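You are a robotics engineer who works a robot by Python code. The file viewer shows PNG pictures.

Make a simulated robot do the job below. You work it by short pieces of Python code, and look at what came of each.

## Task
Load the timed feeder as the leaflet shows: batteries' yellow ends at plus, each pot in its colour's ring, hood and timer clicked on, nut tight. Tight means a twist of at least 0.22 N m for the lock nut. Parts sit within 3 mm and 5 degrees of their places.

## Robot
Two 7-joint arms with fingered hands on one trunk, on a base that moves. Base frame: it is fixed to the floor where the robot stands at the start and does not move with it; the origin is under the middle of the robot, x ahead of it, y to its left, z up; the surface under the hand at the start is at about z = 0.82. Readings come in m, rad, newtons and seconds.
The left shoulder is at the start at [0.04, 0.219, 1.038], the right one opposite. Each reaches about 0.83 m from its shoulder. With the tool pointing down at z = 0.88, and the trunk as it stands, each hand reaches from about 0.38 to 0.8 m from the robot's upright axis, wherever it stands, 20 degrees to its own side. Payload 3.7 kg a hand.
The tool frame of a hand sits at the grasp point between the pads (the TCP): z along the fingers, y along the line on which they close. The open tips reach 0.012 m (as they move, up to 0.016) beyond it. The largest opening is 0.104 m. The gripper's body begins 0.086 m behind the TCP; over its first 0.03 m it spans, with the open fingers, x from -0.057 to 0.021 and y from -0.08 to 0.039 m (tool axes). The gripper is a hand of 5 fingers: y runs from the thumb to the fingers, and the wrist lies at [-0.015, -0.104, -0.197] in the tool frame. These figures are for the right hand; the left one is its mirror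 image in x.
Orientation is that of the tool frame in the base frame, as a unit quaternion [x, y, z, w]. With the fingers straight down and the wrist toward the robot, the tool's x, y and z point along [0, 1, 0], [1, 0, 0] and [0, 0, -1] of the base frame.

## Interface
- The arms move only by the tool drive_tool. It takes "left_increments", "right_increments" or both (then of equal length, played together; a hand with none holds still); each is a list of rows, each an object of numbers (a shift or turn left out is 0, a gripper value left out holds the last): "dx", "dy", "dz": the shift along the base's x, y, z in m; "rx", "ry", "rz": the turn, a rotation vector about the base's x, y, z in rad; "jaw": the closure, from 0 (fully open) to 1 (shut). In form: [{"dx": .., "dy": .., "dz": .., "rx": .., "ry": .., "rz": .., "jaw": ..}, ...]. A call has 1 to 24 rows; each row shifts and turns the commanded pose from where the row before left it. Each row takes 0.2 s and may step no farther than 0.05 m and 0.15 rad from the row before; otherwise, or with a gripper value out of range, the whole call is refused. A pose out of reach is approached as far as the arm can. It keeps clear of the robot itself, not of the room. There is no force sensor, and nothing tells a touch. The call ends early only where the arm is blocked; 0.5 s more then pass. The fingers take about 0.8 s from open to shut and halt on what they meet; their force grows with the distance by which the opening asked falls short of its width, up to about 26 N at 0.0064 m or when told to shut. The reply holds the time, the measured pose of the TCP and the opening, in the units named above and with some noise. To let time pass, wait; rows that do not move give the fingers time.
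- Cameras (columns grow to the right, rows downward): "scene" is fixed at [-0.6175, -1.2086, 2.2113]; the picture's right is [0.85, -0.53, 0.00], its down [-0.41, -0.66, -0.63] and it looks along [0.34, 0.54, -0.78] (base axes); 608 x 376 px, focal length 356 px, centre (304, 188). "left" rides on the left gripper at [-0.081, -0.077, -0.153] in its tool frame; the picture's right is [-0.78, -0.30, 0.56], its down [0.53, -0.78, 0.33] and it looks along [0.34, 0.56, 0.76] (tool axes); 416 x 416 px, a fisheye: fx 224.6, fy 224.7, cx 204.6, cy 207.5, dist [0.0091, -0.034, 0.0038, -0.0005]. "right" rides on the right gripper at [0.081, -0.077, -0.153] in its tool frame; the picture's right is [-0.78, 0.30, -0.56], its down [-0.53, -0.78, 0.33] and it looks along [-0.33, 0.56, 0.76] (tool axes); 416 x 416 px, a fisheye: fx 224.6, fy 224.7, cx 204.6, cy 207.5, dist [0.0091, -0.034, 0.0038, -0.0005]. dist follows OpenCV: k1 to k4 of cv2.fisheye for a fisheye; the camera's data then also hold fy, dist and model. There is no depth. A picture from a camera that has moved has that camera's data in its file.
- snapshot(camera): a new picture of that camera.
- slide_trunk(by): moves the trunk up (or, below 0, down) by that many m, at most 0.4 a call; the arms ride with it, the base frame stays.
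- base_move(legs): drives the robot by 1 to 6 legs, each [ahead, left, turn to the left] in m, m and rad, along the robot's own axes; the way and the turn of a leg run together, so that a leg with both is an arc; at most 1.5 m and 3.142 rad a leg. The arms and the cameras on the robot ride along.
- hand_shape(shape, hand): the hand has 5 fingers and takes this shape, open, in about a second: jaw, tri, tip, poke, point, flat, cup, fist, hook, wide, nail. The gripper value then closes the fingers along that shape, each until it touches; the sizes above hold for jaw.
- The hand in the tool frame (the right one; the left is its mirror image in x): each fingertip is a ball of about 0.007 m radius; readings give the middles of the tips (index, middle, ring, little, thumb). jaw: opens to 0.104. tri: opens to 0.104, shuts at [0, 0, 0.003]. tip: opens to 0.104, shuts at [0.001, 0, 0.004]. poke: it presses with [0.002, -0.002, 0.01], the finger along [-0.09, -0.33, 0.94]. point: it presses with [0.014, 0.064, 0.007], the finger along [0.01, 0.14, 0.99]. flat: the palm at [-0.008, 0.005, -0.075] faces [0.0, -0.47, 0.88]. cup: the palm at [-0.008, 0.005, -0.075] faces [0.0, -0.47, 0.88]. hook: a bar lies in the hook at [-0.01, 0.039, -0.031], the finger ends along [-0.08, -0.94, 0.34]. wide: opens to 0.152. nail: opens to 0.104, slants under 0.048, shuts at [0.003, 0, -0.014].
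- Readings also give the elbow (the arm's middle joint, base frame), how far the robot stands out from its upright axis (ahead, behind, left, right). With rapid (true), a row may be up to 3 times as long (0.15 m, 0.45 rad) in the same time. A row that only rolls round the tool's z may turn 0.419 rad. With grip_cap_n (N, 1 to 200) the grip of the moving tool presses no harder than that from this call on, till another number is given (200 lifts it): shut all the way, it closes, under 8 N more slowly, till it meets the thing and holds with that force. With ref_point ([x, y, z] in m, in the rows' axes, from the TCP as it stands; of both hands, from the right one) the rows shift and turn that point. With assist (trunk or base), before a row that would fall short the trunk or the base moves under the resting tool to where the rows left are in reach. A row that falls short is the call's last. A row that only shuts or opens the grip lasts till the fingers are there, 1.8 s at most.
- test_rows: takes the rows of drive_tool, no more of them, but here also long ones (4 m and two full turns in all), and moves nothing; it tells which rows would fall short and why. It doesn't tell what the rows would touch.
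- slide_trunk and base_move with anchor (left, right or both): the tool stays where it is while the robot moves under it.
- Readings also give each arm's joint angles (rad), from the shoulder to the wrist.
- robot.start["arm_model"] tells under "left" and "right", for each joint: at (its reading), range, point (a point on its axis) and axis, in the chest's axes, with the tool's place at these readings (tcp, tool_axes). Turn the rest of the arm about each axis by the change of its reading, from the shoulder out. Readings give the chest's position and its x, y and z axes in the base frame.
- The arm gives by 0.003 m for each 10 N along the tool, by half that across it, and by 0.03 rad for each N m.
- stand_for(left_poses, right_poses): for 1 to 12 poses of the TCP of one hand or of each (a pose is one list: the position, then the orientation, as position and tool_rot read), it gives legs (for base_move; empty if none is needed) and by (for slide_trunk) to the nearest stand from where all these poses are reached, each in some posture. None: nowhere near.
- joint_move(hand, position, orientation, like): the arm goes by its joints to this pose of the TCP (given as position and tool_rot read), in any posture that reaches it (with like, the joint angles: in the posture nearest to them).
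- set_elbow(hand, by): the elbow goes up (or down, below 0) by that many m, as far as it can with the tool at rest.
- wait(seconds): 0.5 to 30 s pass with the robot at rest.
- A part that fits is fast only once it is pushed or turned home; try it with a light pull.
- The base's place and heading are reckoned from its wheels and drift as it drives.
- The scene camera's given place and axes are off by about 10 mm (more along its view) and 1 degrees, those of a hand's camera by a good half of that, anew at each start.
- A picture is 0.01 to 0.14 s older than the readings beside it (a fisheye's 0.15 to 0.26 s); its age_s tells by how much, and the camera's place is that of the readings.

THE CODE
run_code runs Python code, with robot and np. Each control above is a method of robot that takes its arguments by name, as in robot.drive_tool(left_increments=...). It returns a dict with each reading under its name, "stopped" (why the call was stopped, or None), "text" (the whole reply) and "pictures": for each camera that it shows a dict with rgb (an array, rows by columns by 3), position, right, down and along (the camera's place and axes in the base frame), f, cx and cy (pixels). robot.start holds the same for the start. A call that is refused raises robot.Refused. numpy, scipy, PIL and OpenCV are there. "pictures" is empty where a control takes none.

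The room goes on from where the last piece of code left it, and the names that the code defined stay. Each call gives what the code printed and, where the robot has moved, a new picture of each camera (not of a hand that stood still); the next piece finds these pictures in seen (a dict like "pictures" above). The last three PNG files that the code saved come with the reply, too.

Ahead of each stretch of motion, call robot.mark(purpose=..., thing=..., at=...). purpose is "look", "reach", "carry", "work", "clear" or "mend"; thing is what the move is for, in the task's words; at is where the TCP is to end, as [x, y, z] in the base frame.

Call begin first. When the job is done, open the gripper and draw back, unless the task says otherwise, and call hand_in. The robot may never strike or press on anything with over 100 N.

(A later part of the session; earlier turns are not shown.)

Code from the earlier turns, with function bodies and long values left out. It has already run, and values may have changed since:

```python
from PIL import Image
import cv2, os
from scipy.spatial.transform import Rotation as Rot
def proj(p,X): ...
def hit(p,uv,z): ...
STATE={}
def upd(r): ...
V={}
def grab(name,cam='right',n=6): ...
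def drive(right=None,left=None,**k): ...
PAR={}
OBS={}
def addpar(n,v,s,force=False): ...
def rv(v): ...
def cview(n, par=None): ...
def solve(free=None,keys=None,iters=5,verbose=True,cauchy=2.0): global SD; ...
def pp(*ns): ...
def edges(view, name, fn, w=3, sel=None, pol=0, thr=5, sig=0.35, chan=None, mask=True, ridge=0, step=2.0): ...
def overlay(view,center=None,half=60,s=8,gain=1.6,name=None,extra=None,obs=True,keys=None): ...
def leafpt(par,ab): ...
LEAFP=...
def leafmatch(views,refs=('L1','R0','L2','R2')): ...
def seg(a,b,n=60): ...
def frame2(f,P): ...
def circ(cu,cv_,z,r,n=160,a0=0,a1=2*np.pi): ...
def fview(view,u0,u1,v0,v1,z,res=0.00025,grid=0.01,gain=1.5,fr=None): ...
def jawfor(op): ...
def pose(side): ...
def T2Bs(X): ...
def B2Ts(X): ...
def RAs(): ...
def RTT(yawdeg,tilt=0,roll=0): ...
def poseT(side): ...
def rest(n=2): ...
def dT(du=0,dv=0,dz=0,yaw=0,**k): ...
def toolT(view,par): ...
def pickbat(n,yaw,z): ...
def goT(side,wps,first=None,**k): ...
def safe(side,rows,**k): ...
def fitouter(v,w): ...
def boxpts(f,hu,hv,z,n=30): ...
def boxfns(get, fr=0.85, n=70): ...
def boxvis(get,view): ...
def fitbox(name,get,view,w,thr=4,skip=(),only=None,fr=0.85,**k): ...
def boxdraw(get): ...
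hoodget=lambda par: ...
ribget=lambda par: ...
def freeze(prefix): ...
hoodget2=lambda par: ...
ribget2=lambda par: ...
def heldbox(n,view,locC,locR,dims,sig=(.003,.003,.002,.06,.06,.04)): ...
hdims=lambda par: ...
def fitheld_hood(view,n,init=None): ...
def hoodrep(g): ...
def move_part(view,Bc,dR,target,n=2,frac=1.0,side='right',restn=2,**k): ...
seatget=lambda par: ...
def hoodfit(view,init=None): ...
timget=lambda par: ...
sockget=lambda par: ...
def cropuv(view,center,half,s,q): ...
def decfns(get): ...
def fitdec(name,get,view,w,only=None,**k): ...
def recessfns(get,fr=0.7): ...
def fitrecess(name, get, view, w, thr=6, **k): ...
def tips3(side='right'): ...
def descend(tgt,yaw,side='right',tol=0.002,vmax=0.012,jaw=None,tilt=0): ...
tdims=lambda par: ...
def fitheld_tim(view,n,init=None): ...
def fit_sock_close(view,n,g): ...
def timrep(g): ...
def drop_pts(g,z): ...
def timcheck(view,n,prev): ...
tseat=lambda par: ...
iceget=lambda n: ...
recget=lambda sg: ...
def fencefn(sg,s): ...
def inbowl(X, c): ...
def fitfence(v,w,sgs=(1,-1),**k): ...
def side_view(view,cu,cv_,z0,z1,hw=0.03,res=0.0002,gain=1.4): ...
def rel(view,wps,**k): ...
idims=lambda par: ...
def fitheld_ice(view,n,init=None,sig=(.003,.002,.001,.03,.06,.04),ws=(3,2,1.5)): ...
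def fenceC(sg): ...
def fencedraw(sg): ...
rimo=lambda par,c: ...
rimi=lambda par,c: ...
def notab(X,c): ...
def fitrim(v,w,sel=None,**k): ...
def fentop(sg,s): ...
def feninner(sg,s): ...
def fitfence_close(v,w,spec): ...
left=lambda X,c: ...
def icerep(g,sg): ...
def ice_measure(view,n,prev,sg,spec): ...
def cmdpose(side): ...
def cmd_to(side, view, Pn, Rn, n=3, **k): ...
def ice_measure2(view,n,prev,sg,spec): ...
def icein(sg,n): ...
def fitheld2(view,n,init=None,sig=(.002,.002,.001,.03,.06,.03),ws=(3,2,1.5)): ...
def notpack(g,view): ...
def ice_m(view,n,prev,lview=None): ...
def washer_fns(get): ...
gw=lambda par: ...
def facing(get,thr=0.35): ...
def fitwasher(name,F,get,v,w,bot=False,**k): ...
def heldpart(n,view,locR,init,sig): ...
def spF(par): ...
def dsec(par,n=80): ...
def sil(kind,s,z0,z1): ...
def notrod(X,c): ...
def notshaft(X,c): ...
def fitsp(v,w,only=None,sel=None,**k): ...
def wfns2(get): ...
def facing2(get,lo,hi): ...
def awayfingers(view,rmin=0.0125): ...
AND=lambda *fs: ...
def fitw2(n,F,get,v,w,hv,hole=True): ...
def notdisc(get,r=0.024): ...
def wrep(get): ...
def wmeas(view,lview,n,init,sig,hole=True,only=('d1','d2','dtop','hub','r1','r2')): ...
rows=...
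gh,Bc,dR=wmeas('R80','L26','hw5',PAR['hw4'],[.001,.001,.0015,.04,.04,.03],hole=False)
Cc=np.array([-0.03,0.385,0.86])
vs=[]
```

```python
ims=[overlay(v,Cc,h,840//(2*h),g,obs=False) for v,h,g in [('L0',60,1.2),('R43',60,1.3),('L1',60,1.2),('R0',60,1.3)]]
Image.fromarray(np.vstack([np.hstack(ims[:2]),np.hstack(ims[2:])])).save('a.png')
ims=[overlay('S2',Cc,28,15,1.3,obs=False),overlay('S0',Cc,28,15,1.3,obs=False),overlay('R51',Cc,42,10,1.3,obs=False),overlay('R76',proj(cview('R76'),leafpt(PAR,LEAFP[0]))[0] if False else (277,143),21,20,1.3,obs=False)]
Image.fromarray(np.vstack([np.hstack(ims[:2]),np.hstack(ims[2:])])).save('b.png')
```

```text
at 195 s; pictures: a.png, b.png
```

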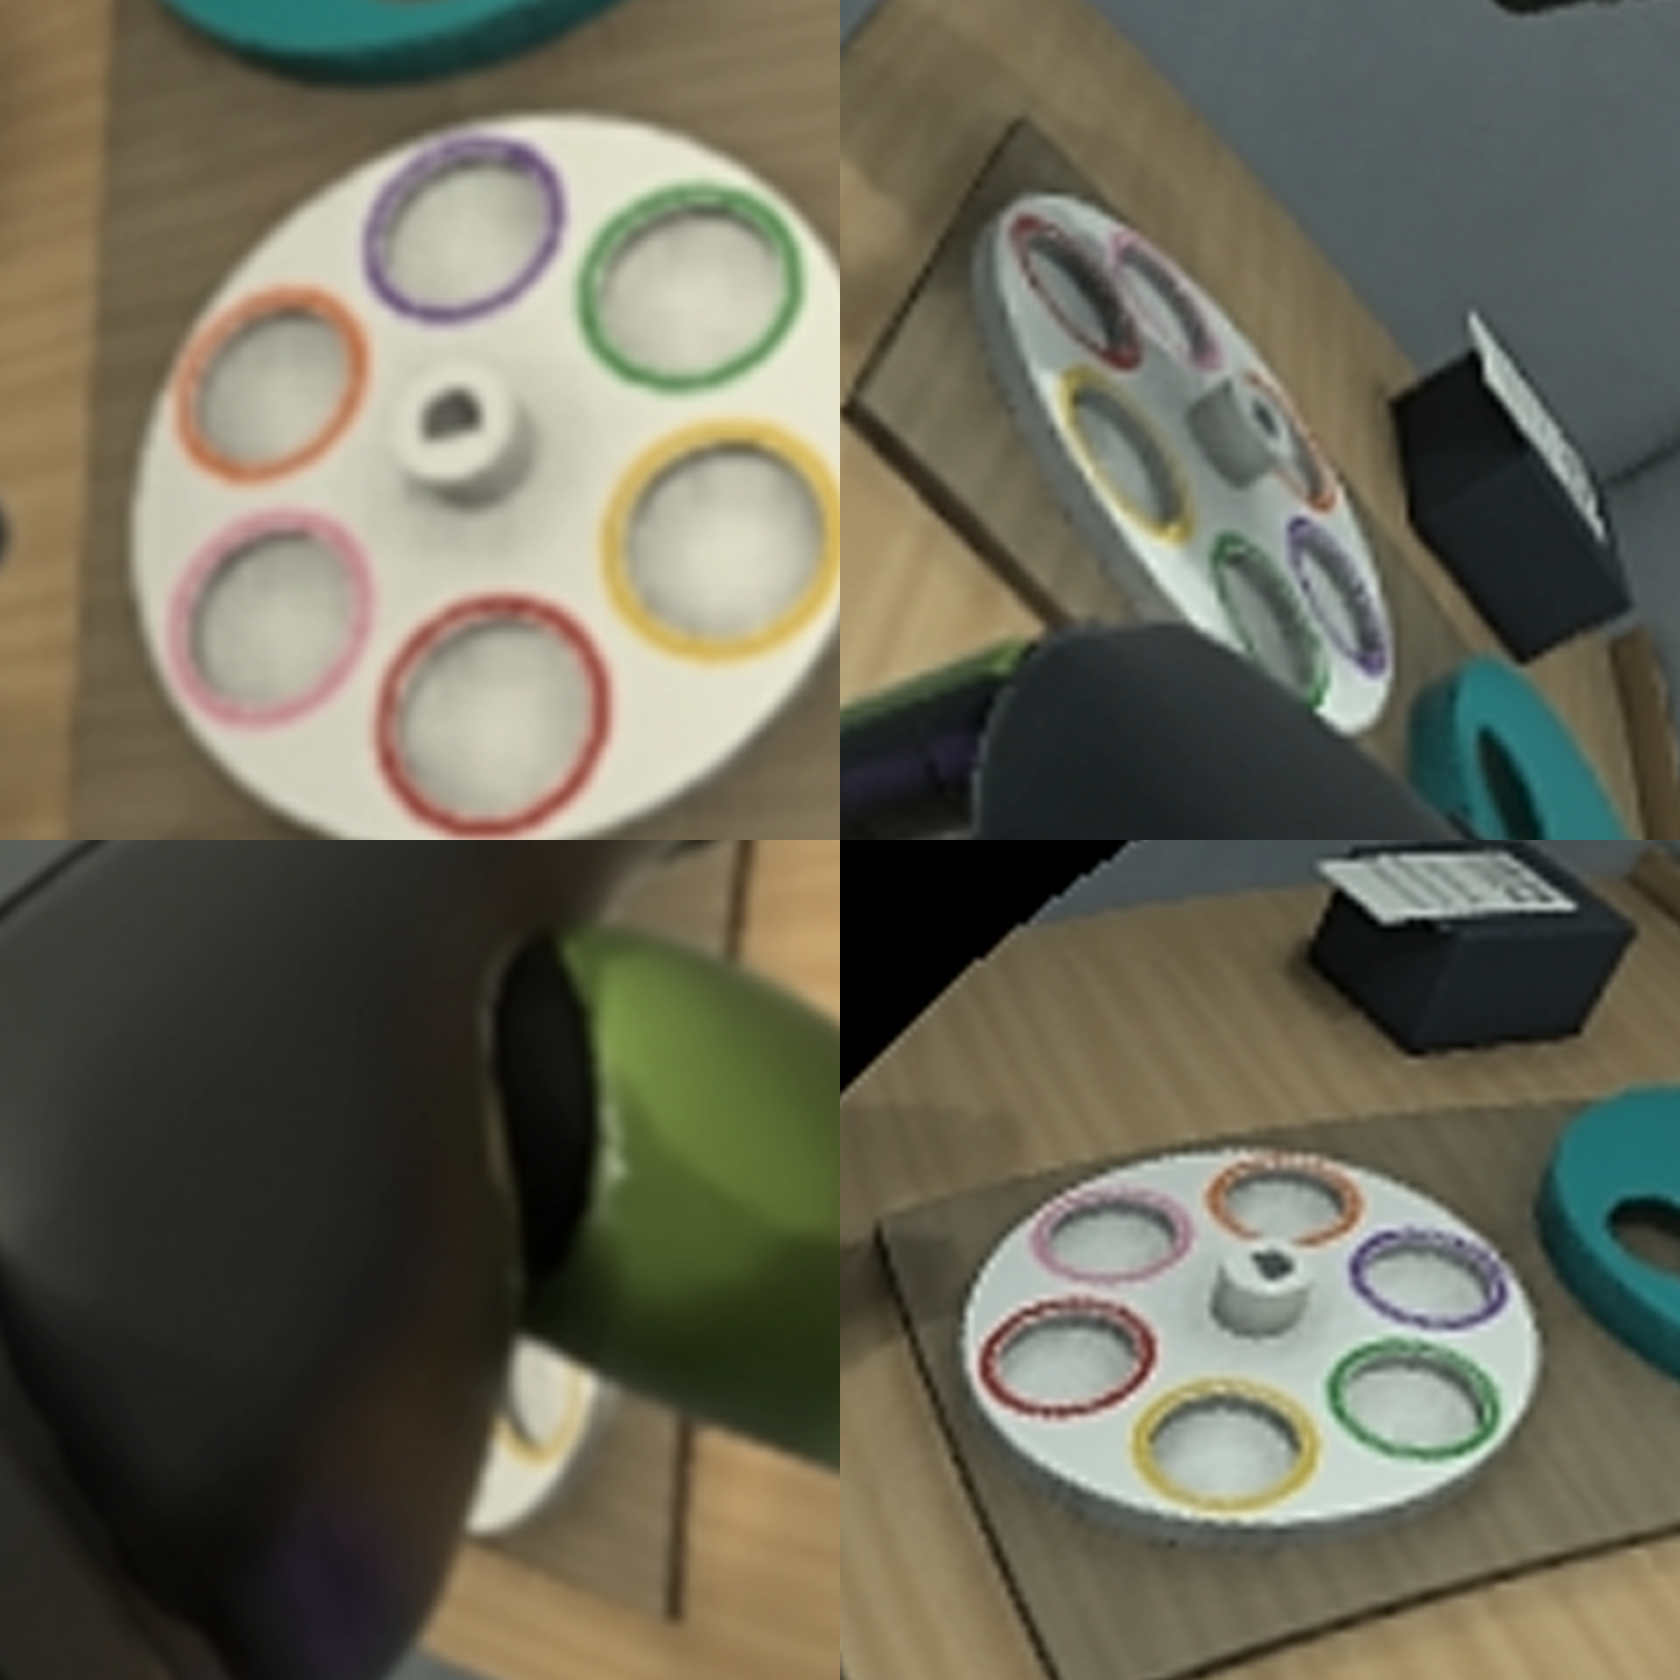

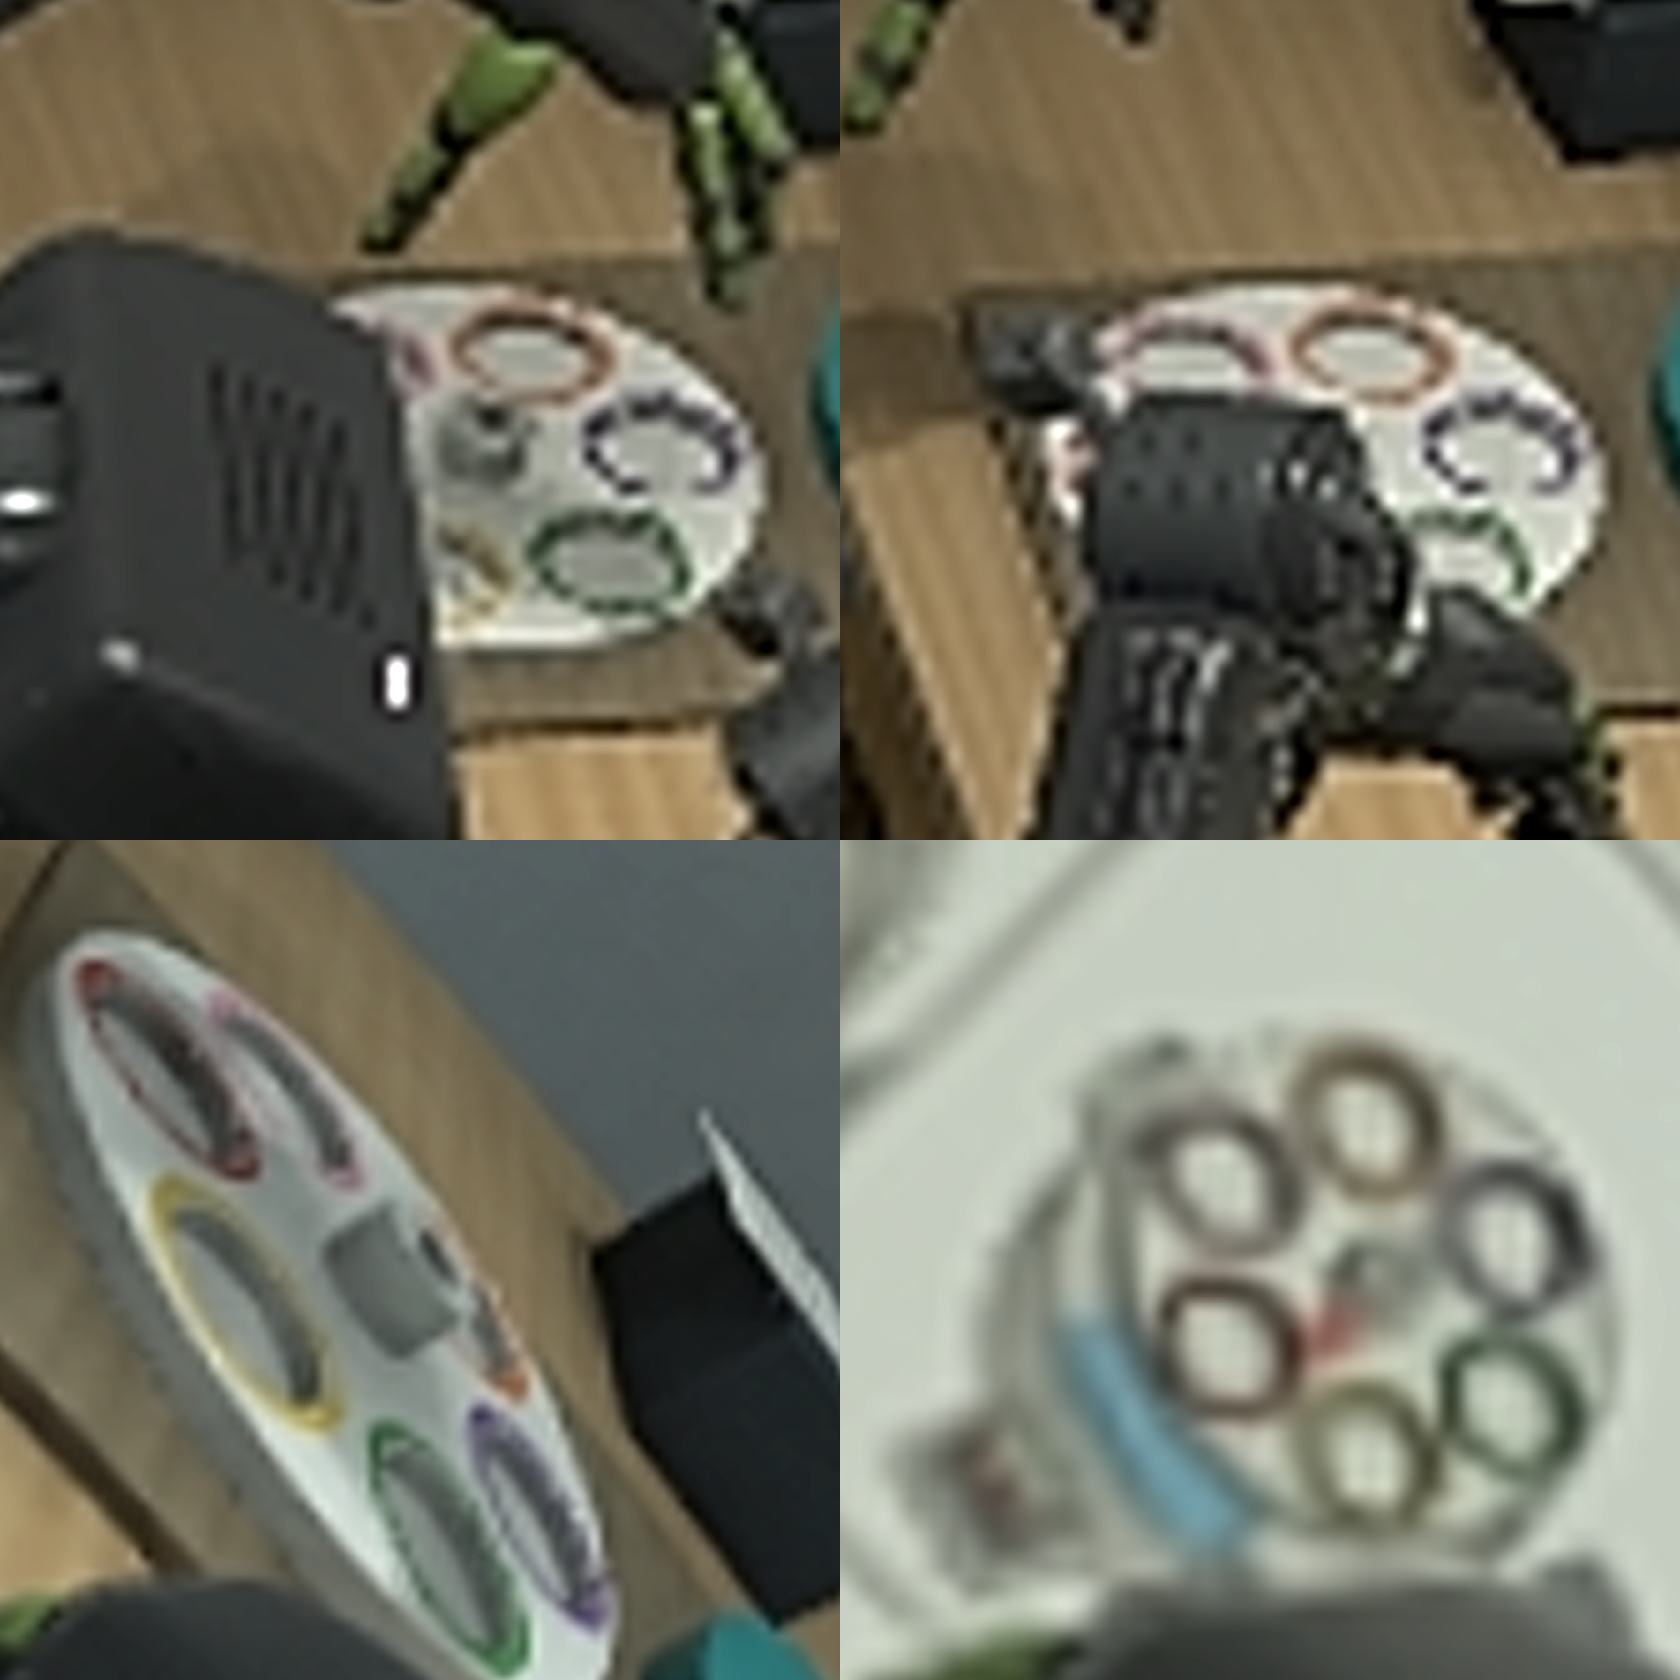

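```python
RING=dict(red=0,yellow=60,green=120,purple=180,orange=240,pink=300)   # angle from the red ring, anticlockwise from above
c=cview('L0')
def px(v,cen,h,s,xy): uv=proj(cview(v),cen); return np.array([uv[0]-h+xy[0]/s,uv[1]-h+xy[1]/s])
pts={'red':((492,715),(228,515)),'yellow':((725,540),(385,605)),'green':((690,287),(573,560)),'purple':((463,228),(588,440)),'orange':((272,385),(444,360)),'pink':((271,618),(272,393))}
Q={k:hit(cview('L0'),px('L0',Cc,60,7,p[0]),0.846) for k,p in pts.items()}
cc=np.mean(list(Q.values()),0); print(cc,{k:(round(np.linalg.norm(q-cc)*1000,1),round(np.degrees(np.arctan2(*(q-cc)[1::-1])),1)) for k,q in Q.items()})
```

```text
[-0.03655493  0.37417059  0.846     ] {'red': (np.float64(70.7), np.float64(176.5)), 'yellow': (np.float64(71.3), np.float64(-123.4)), 'green': (np.float64(70.9), np.float64(-63.4)), 'purple': (np.float64(71.2), np.float64(-3.2)), 'orange': (np.float64(70.8), np.float64(56.7)), 'pink': (np.float64(71.0), np.float64(116.7))}
at 195 s; pictures: none, as the robot has not moved
```

```python
OBS.clear()
addpar('car',[cc[0],cc[1],np.radians(176.6),0.846],[.005,.005,.05,.004],force=True)
# pitch, ring outer, well, outer radius, thickness, hub r, hub height, well depth
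addpar('cd',[0.071,0.031,0.0262,0.107,0.014,0.0165,0.020,0.010],[.002,.002,.002,.003,.003,.002,.004,.003],force=True)
def carfns(get):
    def T(par,X): C,R=get(par); return C+np.asarray(X)@R.T
    F={}
    for k,a in RING.items():
        a=np.radians(a)
        F['ro_'+k]=lambda par,c,a=a:T(par,circ(par['cd'][0]*np.cos(a),par['cd'][0]*np.sin(a),0,par['cd'][1],120))
        F['ri_'+k]=lambda par,c,a=a:T(par,circ(par['cd'][0]*np.cos(a),par['cd'][0]*np.sin(a),0,par['cd'][2],120))
    F['top']=lambda par,c:T(par,circ(0,0,0,par['cd'][3],360))
    F['bot']=lambda par,c:T(par,circ(0,0,-par['cd'][4],par['cd'][3],360))
    F['hubt']=lambda par,c:T(par,circ(0,0,par['cd'][6],par['cd'][5],100))
    F['hubb']=lambda par,c:T(par,circ(0,0,0,par['cd'][5],100))
    a=np.linspace(np.radians(62),np.radians(298),60)
    F['harc']=lambda par,c:T(par,np.c_[par['chole'][0]*np.cos(a),par['chole'][0]*np.sin(a),np.full(60,par['cd'][6])])
    F['hflat']=lambda par,c:T(par,seg([par['chole'][1],-.005,par['cd'][6]],[par['chole'][1],.005,par['cd'][6]],20))
    return F
addpar('chole',[0.0083,0.0052],[.001,.001],force=True)
gc=lambda par:(np.array([par['car'][0],par['car'][1],par['car'][3]]),rv([0,0,par['car'][2]]))
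CF=carfns(gc)
def nothub(get):
    def sel(X,c):
        C,R=get(PAR); pts=np.concatenate([proj(c,C+circ(0,0,z,PAR['cd'][5]+0.002,30)@R.T) for z in (0,PAR['cd'][6])]).astype(np.float32); hull=cv2.convexHull(pts)
        return np.array([cv2.pointPolygonTest(hull,(float(a),float(b)),True)<-1 for a,b in proj(c,X)])
    return sel
def fitcar(n,F,get,v,w,hub=True,sel=None,inner=True,**k):
    ex=[sel] if sel else []
    for kk in RING:
        edges(v,n+'ro'+kk,F['ro_'+kk],w=min(w,1.5),thr=8,step=2,sel=AND(nothub(get),*ex),**k)
    edges(v,n+'top',F['top'],w=w,thr=8,step=3,sel=AND(nothub(get),*ex) ,**k)
    if hub:
        edges(v,n+'hubt',F['hubt'],w=w,thr=6,step=1,sel=AND(facing2(get,0.2,2),*ex),**k)
        edges(v,n+'hubb',F['hubb'],w=w,thr=6,step=1,sel=AND(facing2(get,0.2,2),*ex),**k)
        edges(v,n+'harc',F['harc'],w=min(w,1.5),thr=8,step=1,sel=sel,**k); edges(v,n+'hflat',F['hflat'],w=min(w,1.5),thr=8,step=1,sel=sel,**k)
for w in (2.5,2,1.5,1.2):
    for v in ('L0','R0','R43','R51','L26'):
        fitcar('car',CF,gc,v,w,hub=v!='L26')
        if v[0]=='R': edges(v,'carbot',CF['bot'],w=w,thr=4,step=3,sel=facing2(gc,0.5,2))
    solve(free=lambda m:m in('car','cd','chole','vn_L0','vn_R0','vn_R43','vn_R51'),verbose=False)
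pp('car','cd','chole','vn_L0','vn_R0','vn_R43','vn_R51')
ims=[overlay(v,gc(PAR)[0],h,840//(2*h),g) for v,h,g in [('L0',60,1.2),('R43',42,1.3),('L26',70,1.2),('R0',42,1.3)]]
Image.fromarray(np.vstack([np.hstack(ims[:2]),np.hstack(ims[2:])])).save('a.png')
```

```text
car [ -33.2  376.7 3081.9  844.5] +- [0.2 0.2 0.9 0.5]
cd [ 71.6  31.1  26.2 106.9  10.5  16.5  20.6  10. ] +- [0.1 0.1 2.  0.2 0.2 0.1 0.1 3. ]
chole [8.  4.9] +- [0.2 0.3]
vn_L0 [-0.4 -0.1  0.2 -0.4 -1.4 -0.4] +- [0.2 0.2 0.2 0.6 0.6 0.8]
vn_R0 [-0.2  0.3  0.1 -1.9 -0.7 -1.5] +- [0.3 0.3 0.3 0.6 0.6 0.7]
vn_R43 [ 0.6  0.4 -0.  -1.6  2.8  2.4] +- [0.3 0.3 0.3 0.7 0.6 0.8]
vn_R51 [ 0.8  0.7 -0.2 -0.2  2.4  2.6] +- [0.5 0.5 0.6 1.  0.9 1.1]
at 195 s; pictures: a.png
```

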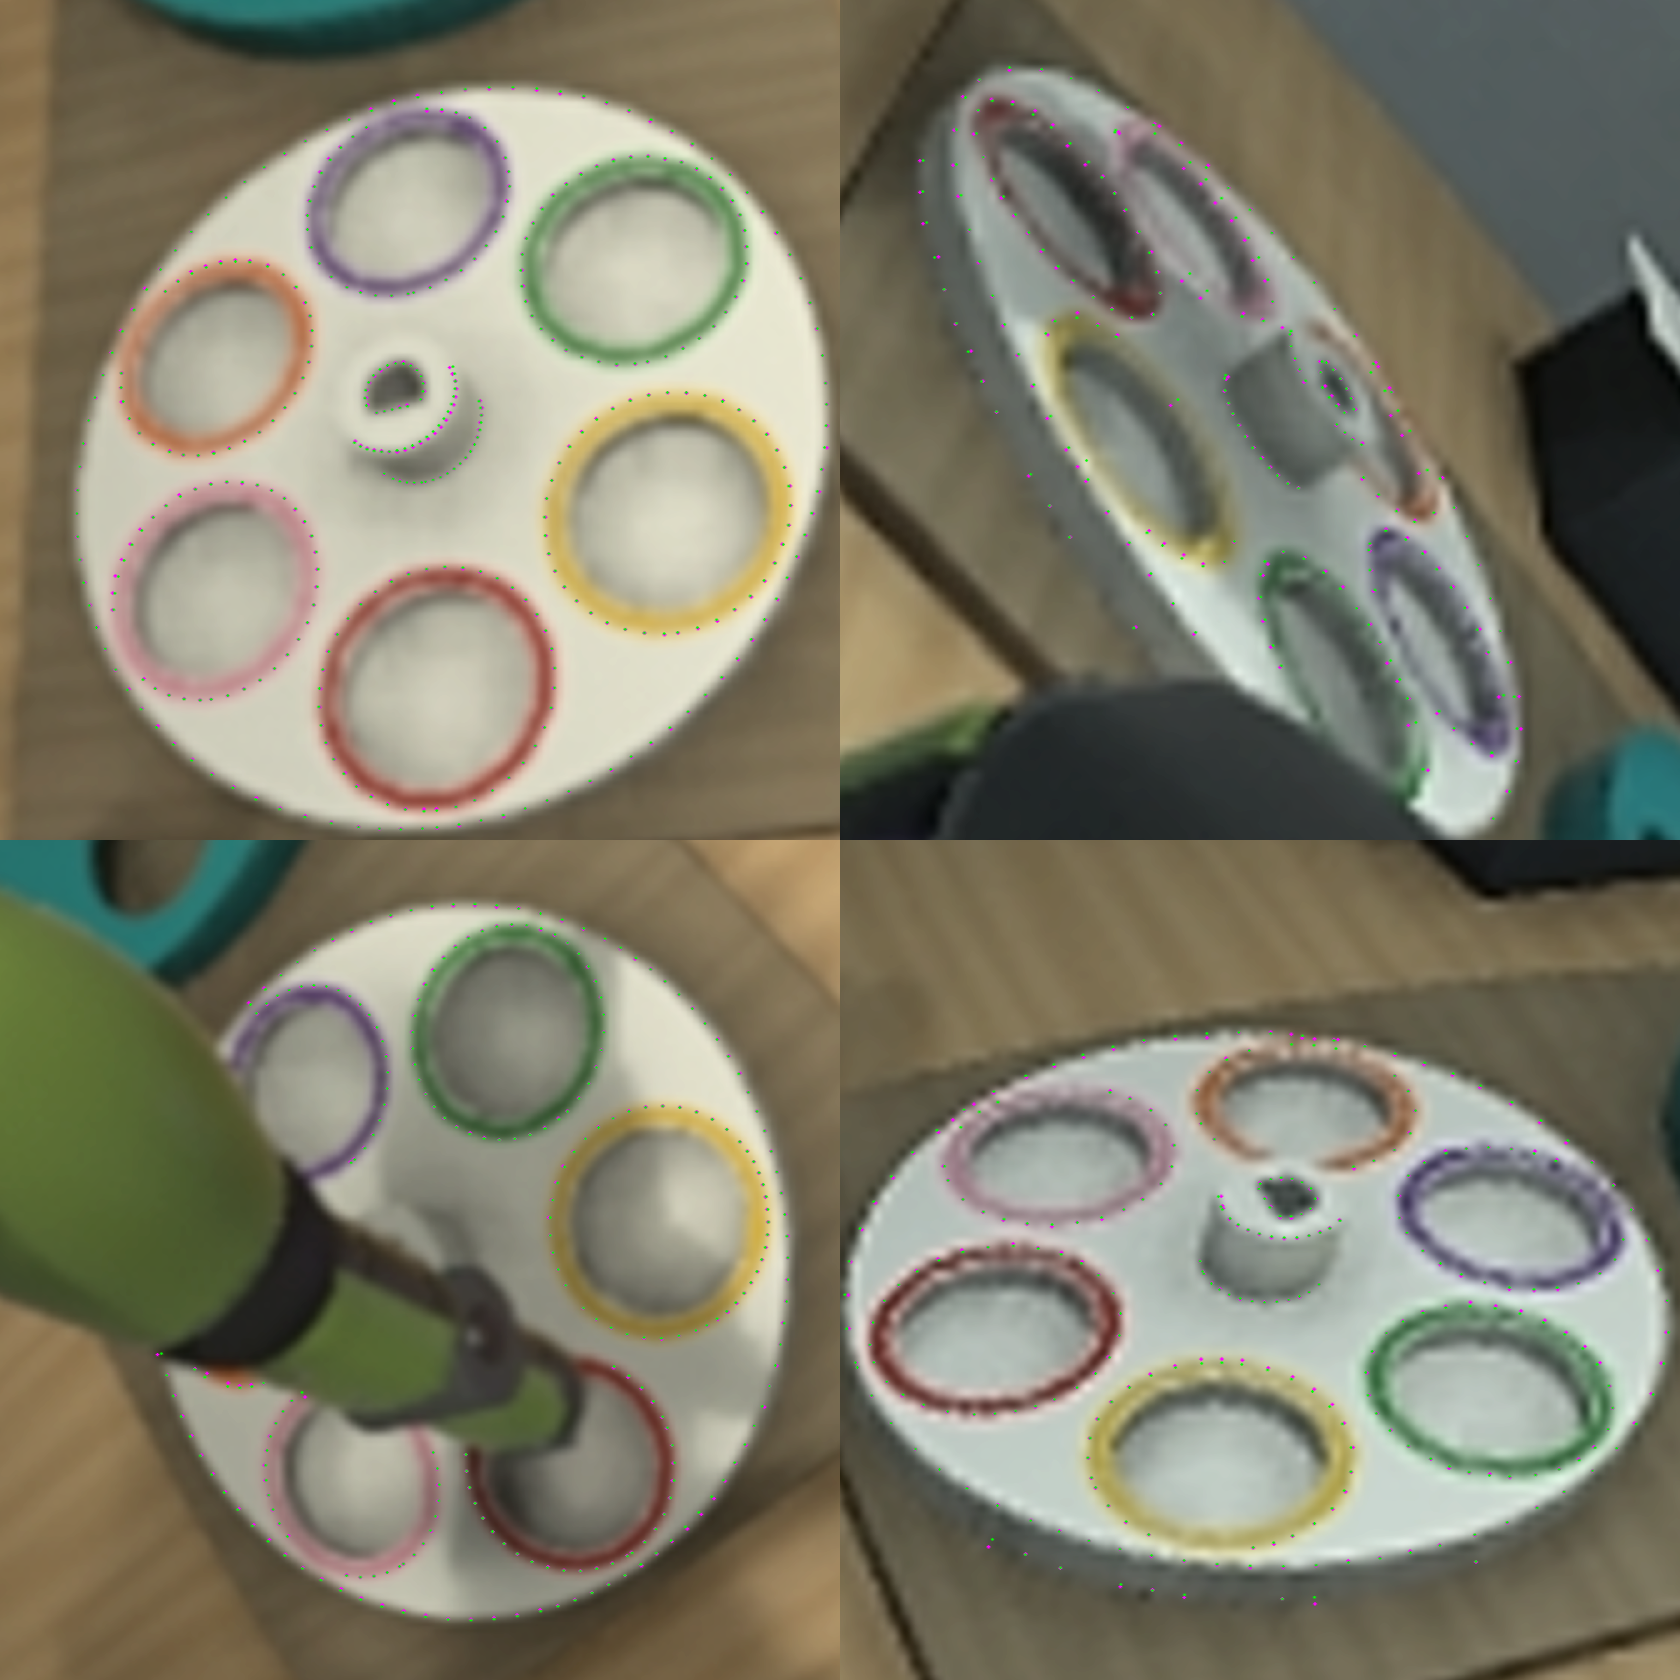

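```python
Cx=PAR['car'][:2]; F=PAR['fd'][:2]
for ps in (10,25,35):
    rl=goT('left',[(Cx[0],Cx[1],0.91,ps),(Cx[0],Cx[1],0.858,ps),(Cx[0],Cx[1]-0.02,0.97,ps),(F[0],F[1],0.97,ps+6),(F[0],F[1],0.88,ps+6)],vmax=0.049,wmax=0.14)
    print(ps,len(rl),robot.test_rows(left_increments=rl[:24])['text'][:300])
P0=poseT('right')[0]
rr=goT('right',[(P0[0],P0[1]+0.001,0.90,3,0,0),(P0[0],P0[1],0.955,3),(0.0,-0.12,0.99,30),(0.04,-0.29,0.99,70)],vmax=0.045)
print(len(rr),robot.test_rows(right_increments=rr)['text'][:300]); print(STATE['left_joint angles'],B2Ts(STATE['left_elbow']))
```

```text
10 25 left hand would fall short: row 20, 21, 23, 24 (row 20: the arm would meet the other arm; short by 0.009 m and 0.0 rad; the last pose is in reach with the trunk moved by -0.2 m; with assist the robot looks for a place from which the rows are in reach)
left fingertips at the last pose, as now bent (b
25 28 left hand would fall short: row 23, 24 (row 23: the arm would meet the other arm; short by 0.01 m and 0.0 rad; the last pose is in reach with the trunk moved by -0.15 m; with assist the robot looks for a place from which the rows are in reach)
left fingertips at the last pose, as now bent (base fram
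35 30 every row is in reach
left fingertips at the last pose, as now bent (base frame): [[0.584, -0.369, 0.968], [0.58, -0.353, 0.967], [0.576, -0.336, 0.971], [0.569, -0.323, 0.99], [0.471, -0.398, 0.969]]
13 every row is in reach
right fingertips at the last pose, as now bent (base frame): [[0.469, -0.683, 0.985], [0.482, -0.695, 0.985], [0.473, -0.729, 1.054], [0.481, -0.737, 1.059], [0.44, -0.725, 0.986]]
[1.358, 0.958, -0.915, 1.237, 1.602, -1.415, -0.513] [-0.42989615  0.24038749  1.1202    ]
at 195 s; pictures: scene
```

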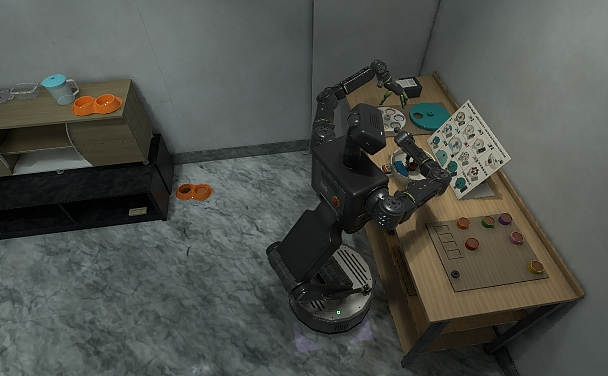

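```python
def longrows(side,wps):
    P,R=pose(side); rows=[]
    for w in wps:
        Pn=T2Bs(w[:3]); Rn=RAs()@RTT(*w[3:]); d=Pn-P; a=Rot.from_matrix(Rn@R.T).as_rotvec(); P,R=Pn,Rn
        rows.append(dict(dx=float(d[0]),dy=float(d[1]),dz=float(d[2]),rx=float(a[0]),ry=float(a[1]),rz=float(a[2])))
    return rows
for ps in (0,10,25):
    rl=longrows('left',[(-0.06,0.30,1.0,-10),(Cx[0],Cx[1],0.91,ps),(Cx[0],Cx[1],0.858,ps),(Cx[0],Cx[1]-0.02,0.97,ps),(F[0],F[1],0.97,ps+6),(F[0],F[1],0.88,ps+6)])
    rr=longrows('right',[(P0[0],P0[1],0.955,3),(0.04,-0.29,0.99,70)])+[{'dx':0.0}]*4
    print(ps,robot.test_rows(left_increments=rl,right_increments=rr)['text'][:200])
```

```text
0 every row is in reach
left fingertips at the last pose, as now bent (base frame): [[0.565, -0.448, 0.878], [0.57, -0.432, 0.877], [0.576, -0.416, 0.881], [0.578, -0.401, 0.9], [0.454, -0.409, 0.879]]

10 every row is in reach
left fingertips at the last pose, as now bent (base frame): [[0.568, -0.439, 0.878], [0.571, -0.422, 0.877], [0.573, -0.405, 0.881], [0.572, -0.39, 0.9], [0.452, -0.42, 0.879]]
r
25 every row is in reach
left fingertips at the last pose, as now bent (base frame): [[0.569, -0.423, 0.878], [0.567, -0.406, 0.877], [0.566, -0.389, 0.881], [0.561, -0.375, 0.9], [0.452, -0.435, 0.879]]
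at 195 s; pictures: scene
```

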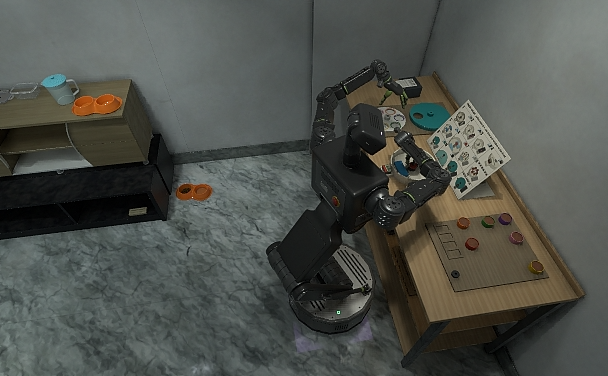

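```python
robot.mark(purpose='clear',thing='red washer',at=T2Bs([0.04,-0.29,0.99]).tolist())
rr=[dT(0,0,-0.0015),{'jaw':jawfor(0.05)}]+goT('right',[(P0[0],P0[1]+0.001,0.90,3,0,0),(P0[0],P0[1],0.957,3),(0.0,-0.12,0.99,30),(0.04,-0.29,0.99,70)],vmax=0.045,jaw={1:jawfor(0.056),7:jawfor(0.066)})
r=safe('right',rr+rest(2))
grab('R81'); grab('L27','left'); OBS.clear()
for w in (3,2,1.5):
    for v in ('R81','L27'):
        fitrim(v,w); leafmatch([v]); 
        if w<3: fitsp(v,w,('r1','r2','rtop'))
    solve(free=lambda m:m in('vn_R81','vn_L27','fd'),verbose=False)
pp('fd','vn_R81','vn_L27')
gs=lambda par:(np.r_[par['fd'][:2],0.856],rv([0,0,par['fd'][2]+np.pi])); SF=wfns2(gs); ex=[SF['top'](PAR,None)[::6],SF['bot'](PAR,None)[::6]]
im1=overlay('R81',gs(PAR)[0],30,14,1.5,extra=ex,obs=False); im2=overlay('L27',gs(PAR)[0],30,14,1.3,extra=ex,obs=False)
Image.fromarray(np.hstack([im1,im2])).save('a.png')
```

```text
right T [  38.1 -290.2  988.5] yaw 70.01 z-axis [0.0016 0.0037] open 0.0653 q [1.459, 1.103, -1.312, 1.972, 1.564, -1.084, 0.033] elbow [-0.094 -0.662  1.138] chest 1.1518 t 199.3
fd [-18.   -6.7 -10.6] +- [0.2 0.2 9.6]
vn_R81 [ 0.7  1.  -0.9 -0.4  1.3  0.8] +- [0.5 0.4 0.4 0.9 0.9 0.8]
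vn_L27 [ 0.3 -1.  -0.8  1.9  1.1 -0.6] +- [0.5 0.4 0.4 0.9 0.9 0.8]
at 199 s; pictures: scene, right, a.png
```

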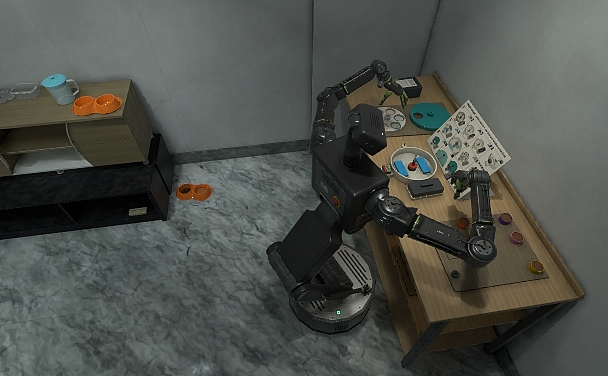

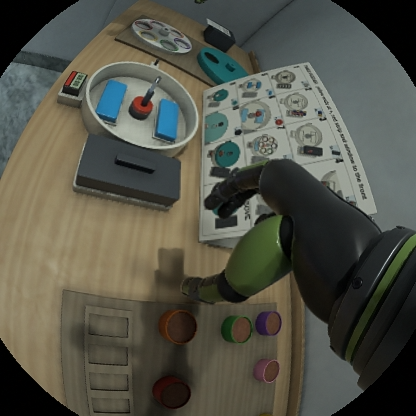

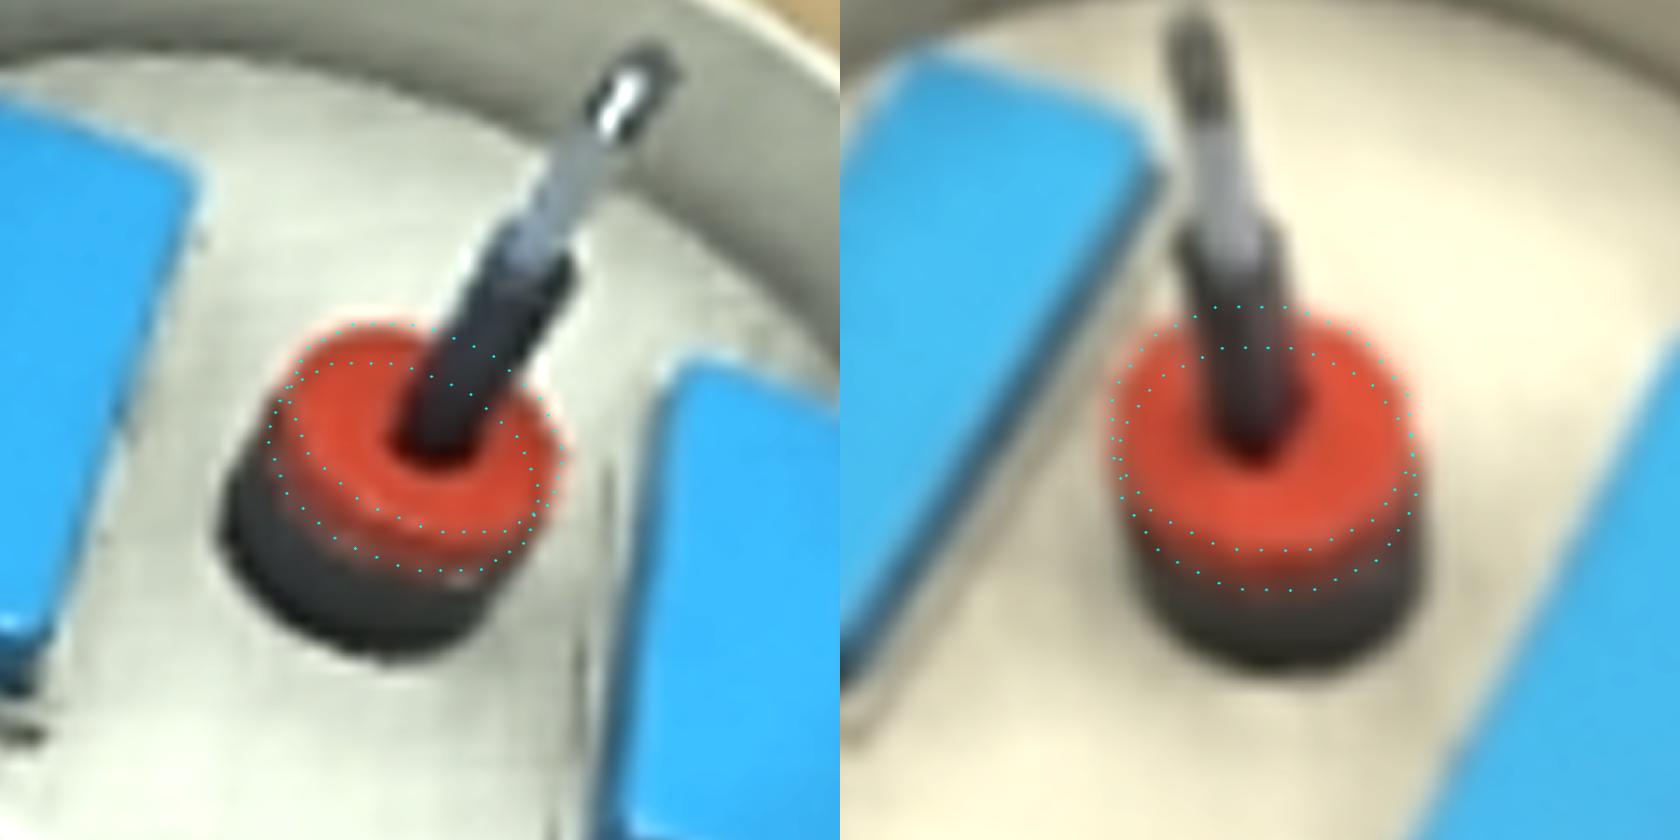

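```python
addpar('fd',[-0.0176,-0.0072,0.045],[.002,.002,.003],force=True)
ims=[fview(v,-0.03,0.03,0.105,0.165,0.871,res=0.00012,grid=0.01,gain=1.3) for v in ['R60','R63','R68','R80','L21','L27']]
Image.fromarray(np.vstack([np.hstack(ims[:3]),np.hstack(ims[3:])])).save('a.png')
d=np.clip(128+3*(V['L27']['rgb'].astype(float)-V['L21']['rgb'].astype(float)),0,255).astype(np.uint8)
Image.fromarray(cv2.resize(d[40:240,216:],None,fx=4,fy=4,interpolation=cv2.INTER_CUBIC)).save('b.png')
```

```text
at 199 s; pictures: a.png, b.png
```

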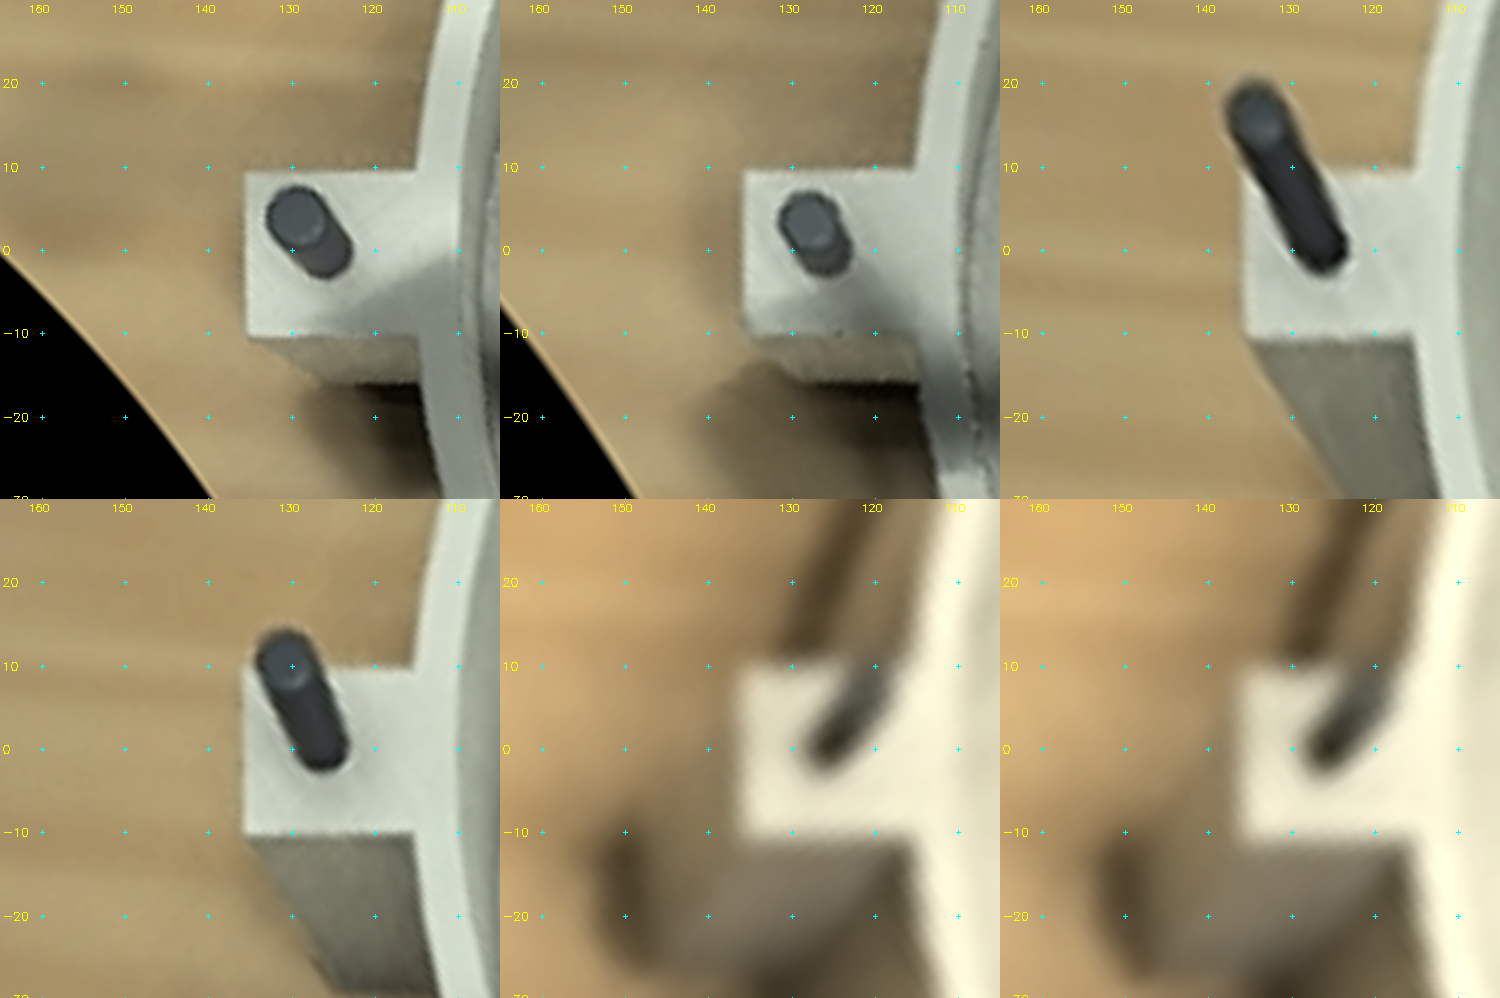

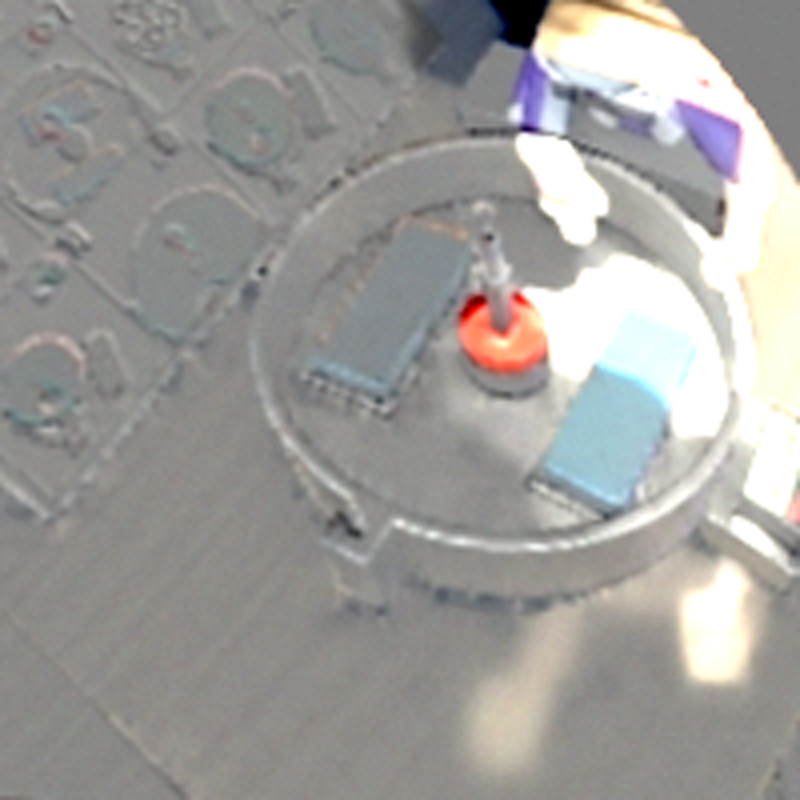

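```python
LUG={'lg1':lambda par,c:frame2(par['fd'],seg([0.0100,0.118,0.871],[0.0100,0.133,0.871],30)),'lg2':lambda par,c:frame2(par['fd'],seg([-0.0101,0.118,0.871],[-0.0101,0.133,0.871],30)),'lg3':lambda par,c:frame2(par['fd'],seg([-0.008,0.1357,0.871],[0.008,0.1357,0.871],30))}
def fitlug(v,w,sel=None):
    for k,f in LUG.items(): edges(v,k,f,w=w,thr=8,step=1.5,sel=sel)
psi=np.degrees(PAR['car'][2])-150
rows=goT('left',[(-0.05,0.33,0.985,5),(Cx[0],Cx[1]-0.004,0.925,psi),(Cx[0],Cx[1],0.893,psi)],vmax=0.04,jaw={1:jawfor(0.05)})
robot.mark(purpose='reach',thing='carousel',at=T2Bs([Cx[0],Cx[1],0.859]).tolist())
upd(robot.hand_shape(shape='tri',hand='left'))
r=safe('left',rows+rest(2)); print(tips3('left'))
grab('L28','left'); OBS.clear()
addpar('car',PAR['car'].copy(),[.002,.002,.01,.001],force=True)
for w in (3,2,1.5,1.2):
    fitcar('car',CF,gc,'L28',w); solve(free=lambda m:m in('vn_L28','car'),verbose=False)
pp('car','vn_L28'); P,R=toolT('L28',PAR); print('carousel top centre in tool',((gc(PAR)[0]-P)@R*1000).round(1))
overlay('L28',name='a.png',gain=1.1)
```

```text
left T [-31.4 375.1 893.2] yaw 26.40 z-axis [-0.0014  0.0027] open 0.0502 q [1.185, 0.852, -1.007, 0.981, 1.126, -1.002, 0.14] elbow [-0.405  0.229  1.077] chest 1.1518 t 203.2
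[[-8.8, 32.2, 4.4], [9.4, 31.5, 2.7], [0.3, -31.1, 3.4]]
car [ -32.   375.4 3082.5  843.3] +- [0.7 0.7 1.7 0.6]
vn_L28 [-0.5 -0.  -0.4 -1.2  2.3 -0.2] +- [0.6 0.7 0.6 1.2 1.2 1.3]
carousel top centre in tool [ 0.4  0.1 50.3]
at 203 s; pictures: scene, left, a.png
```

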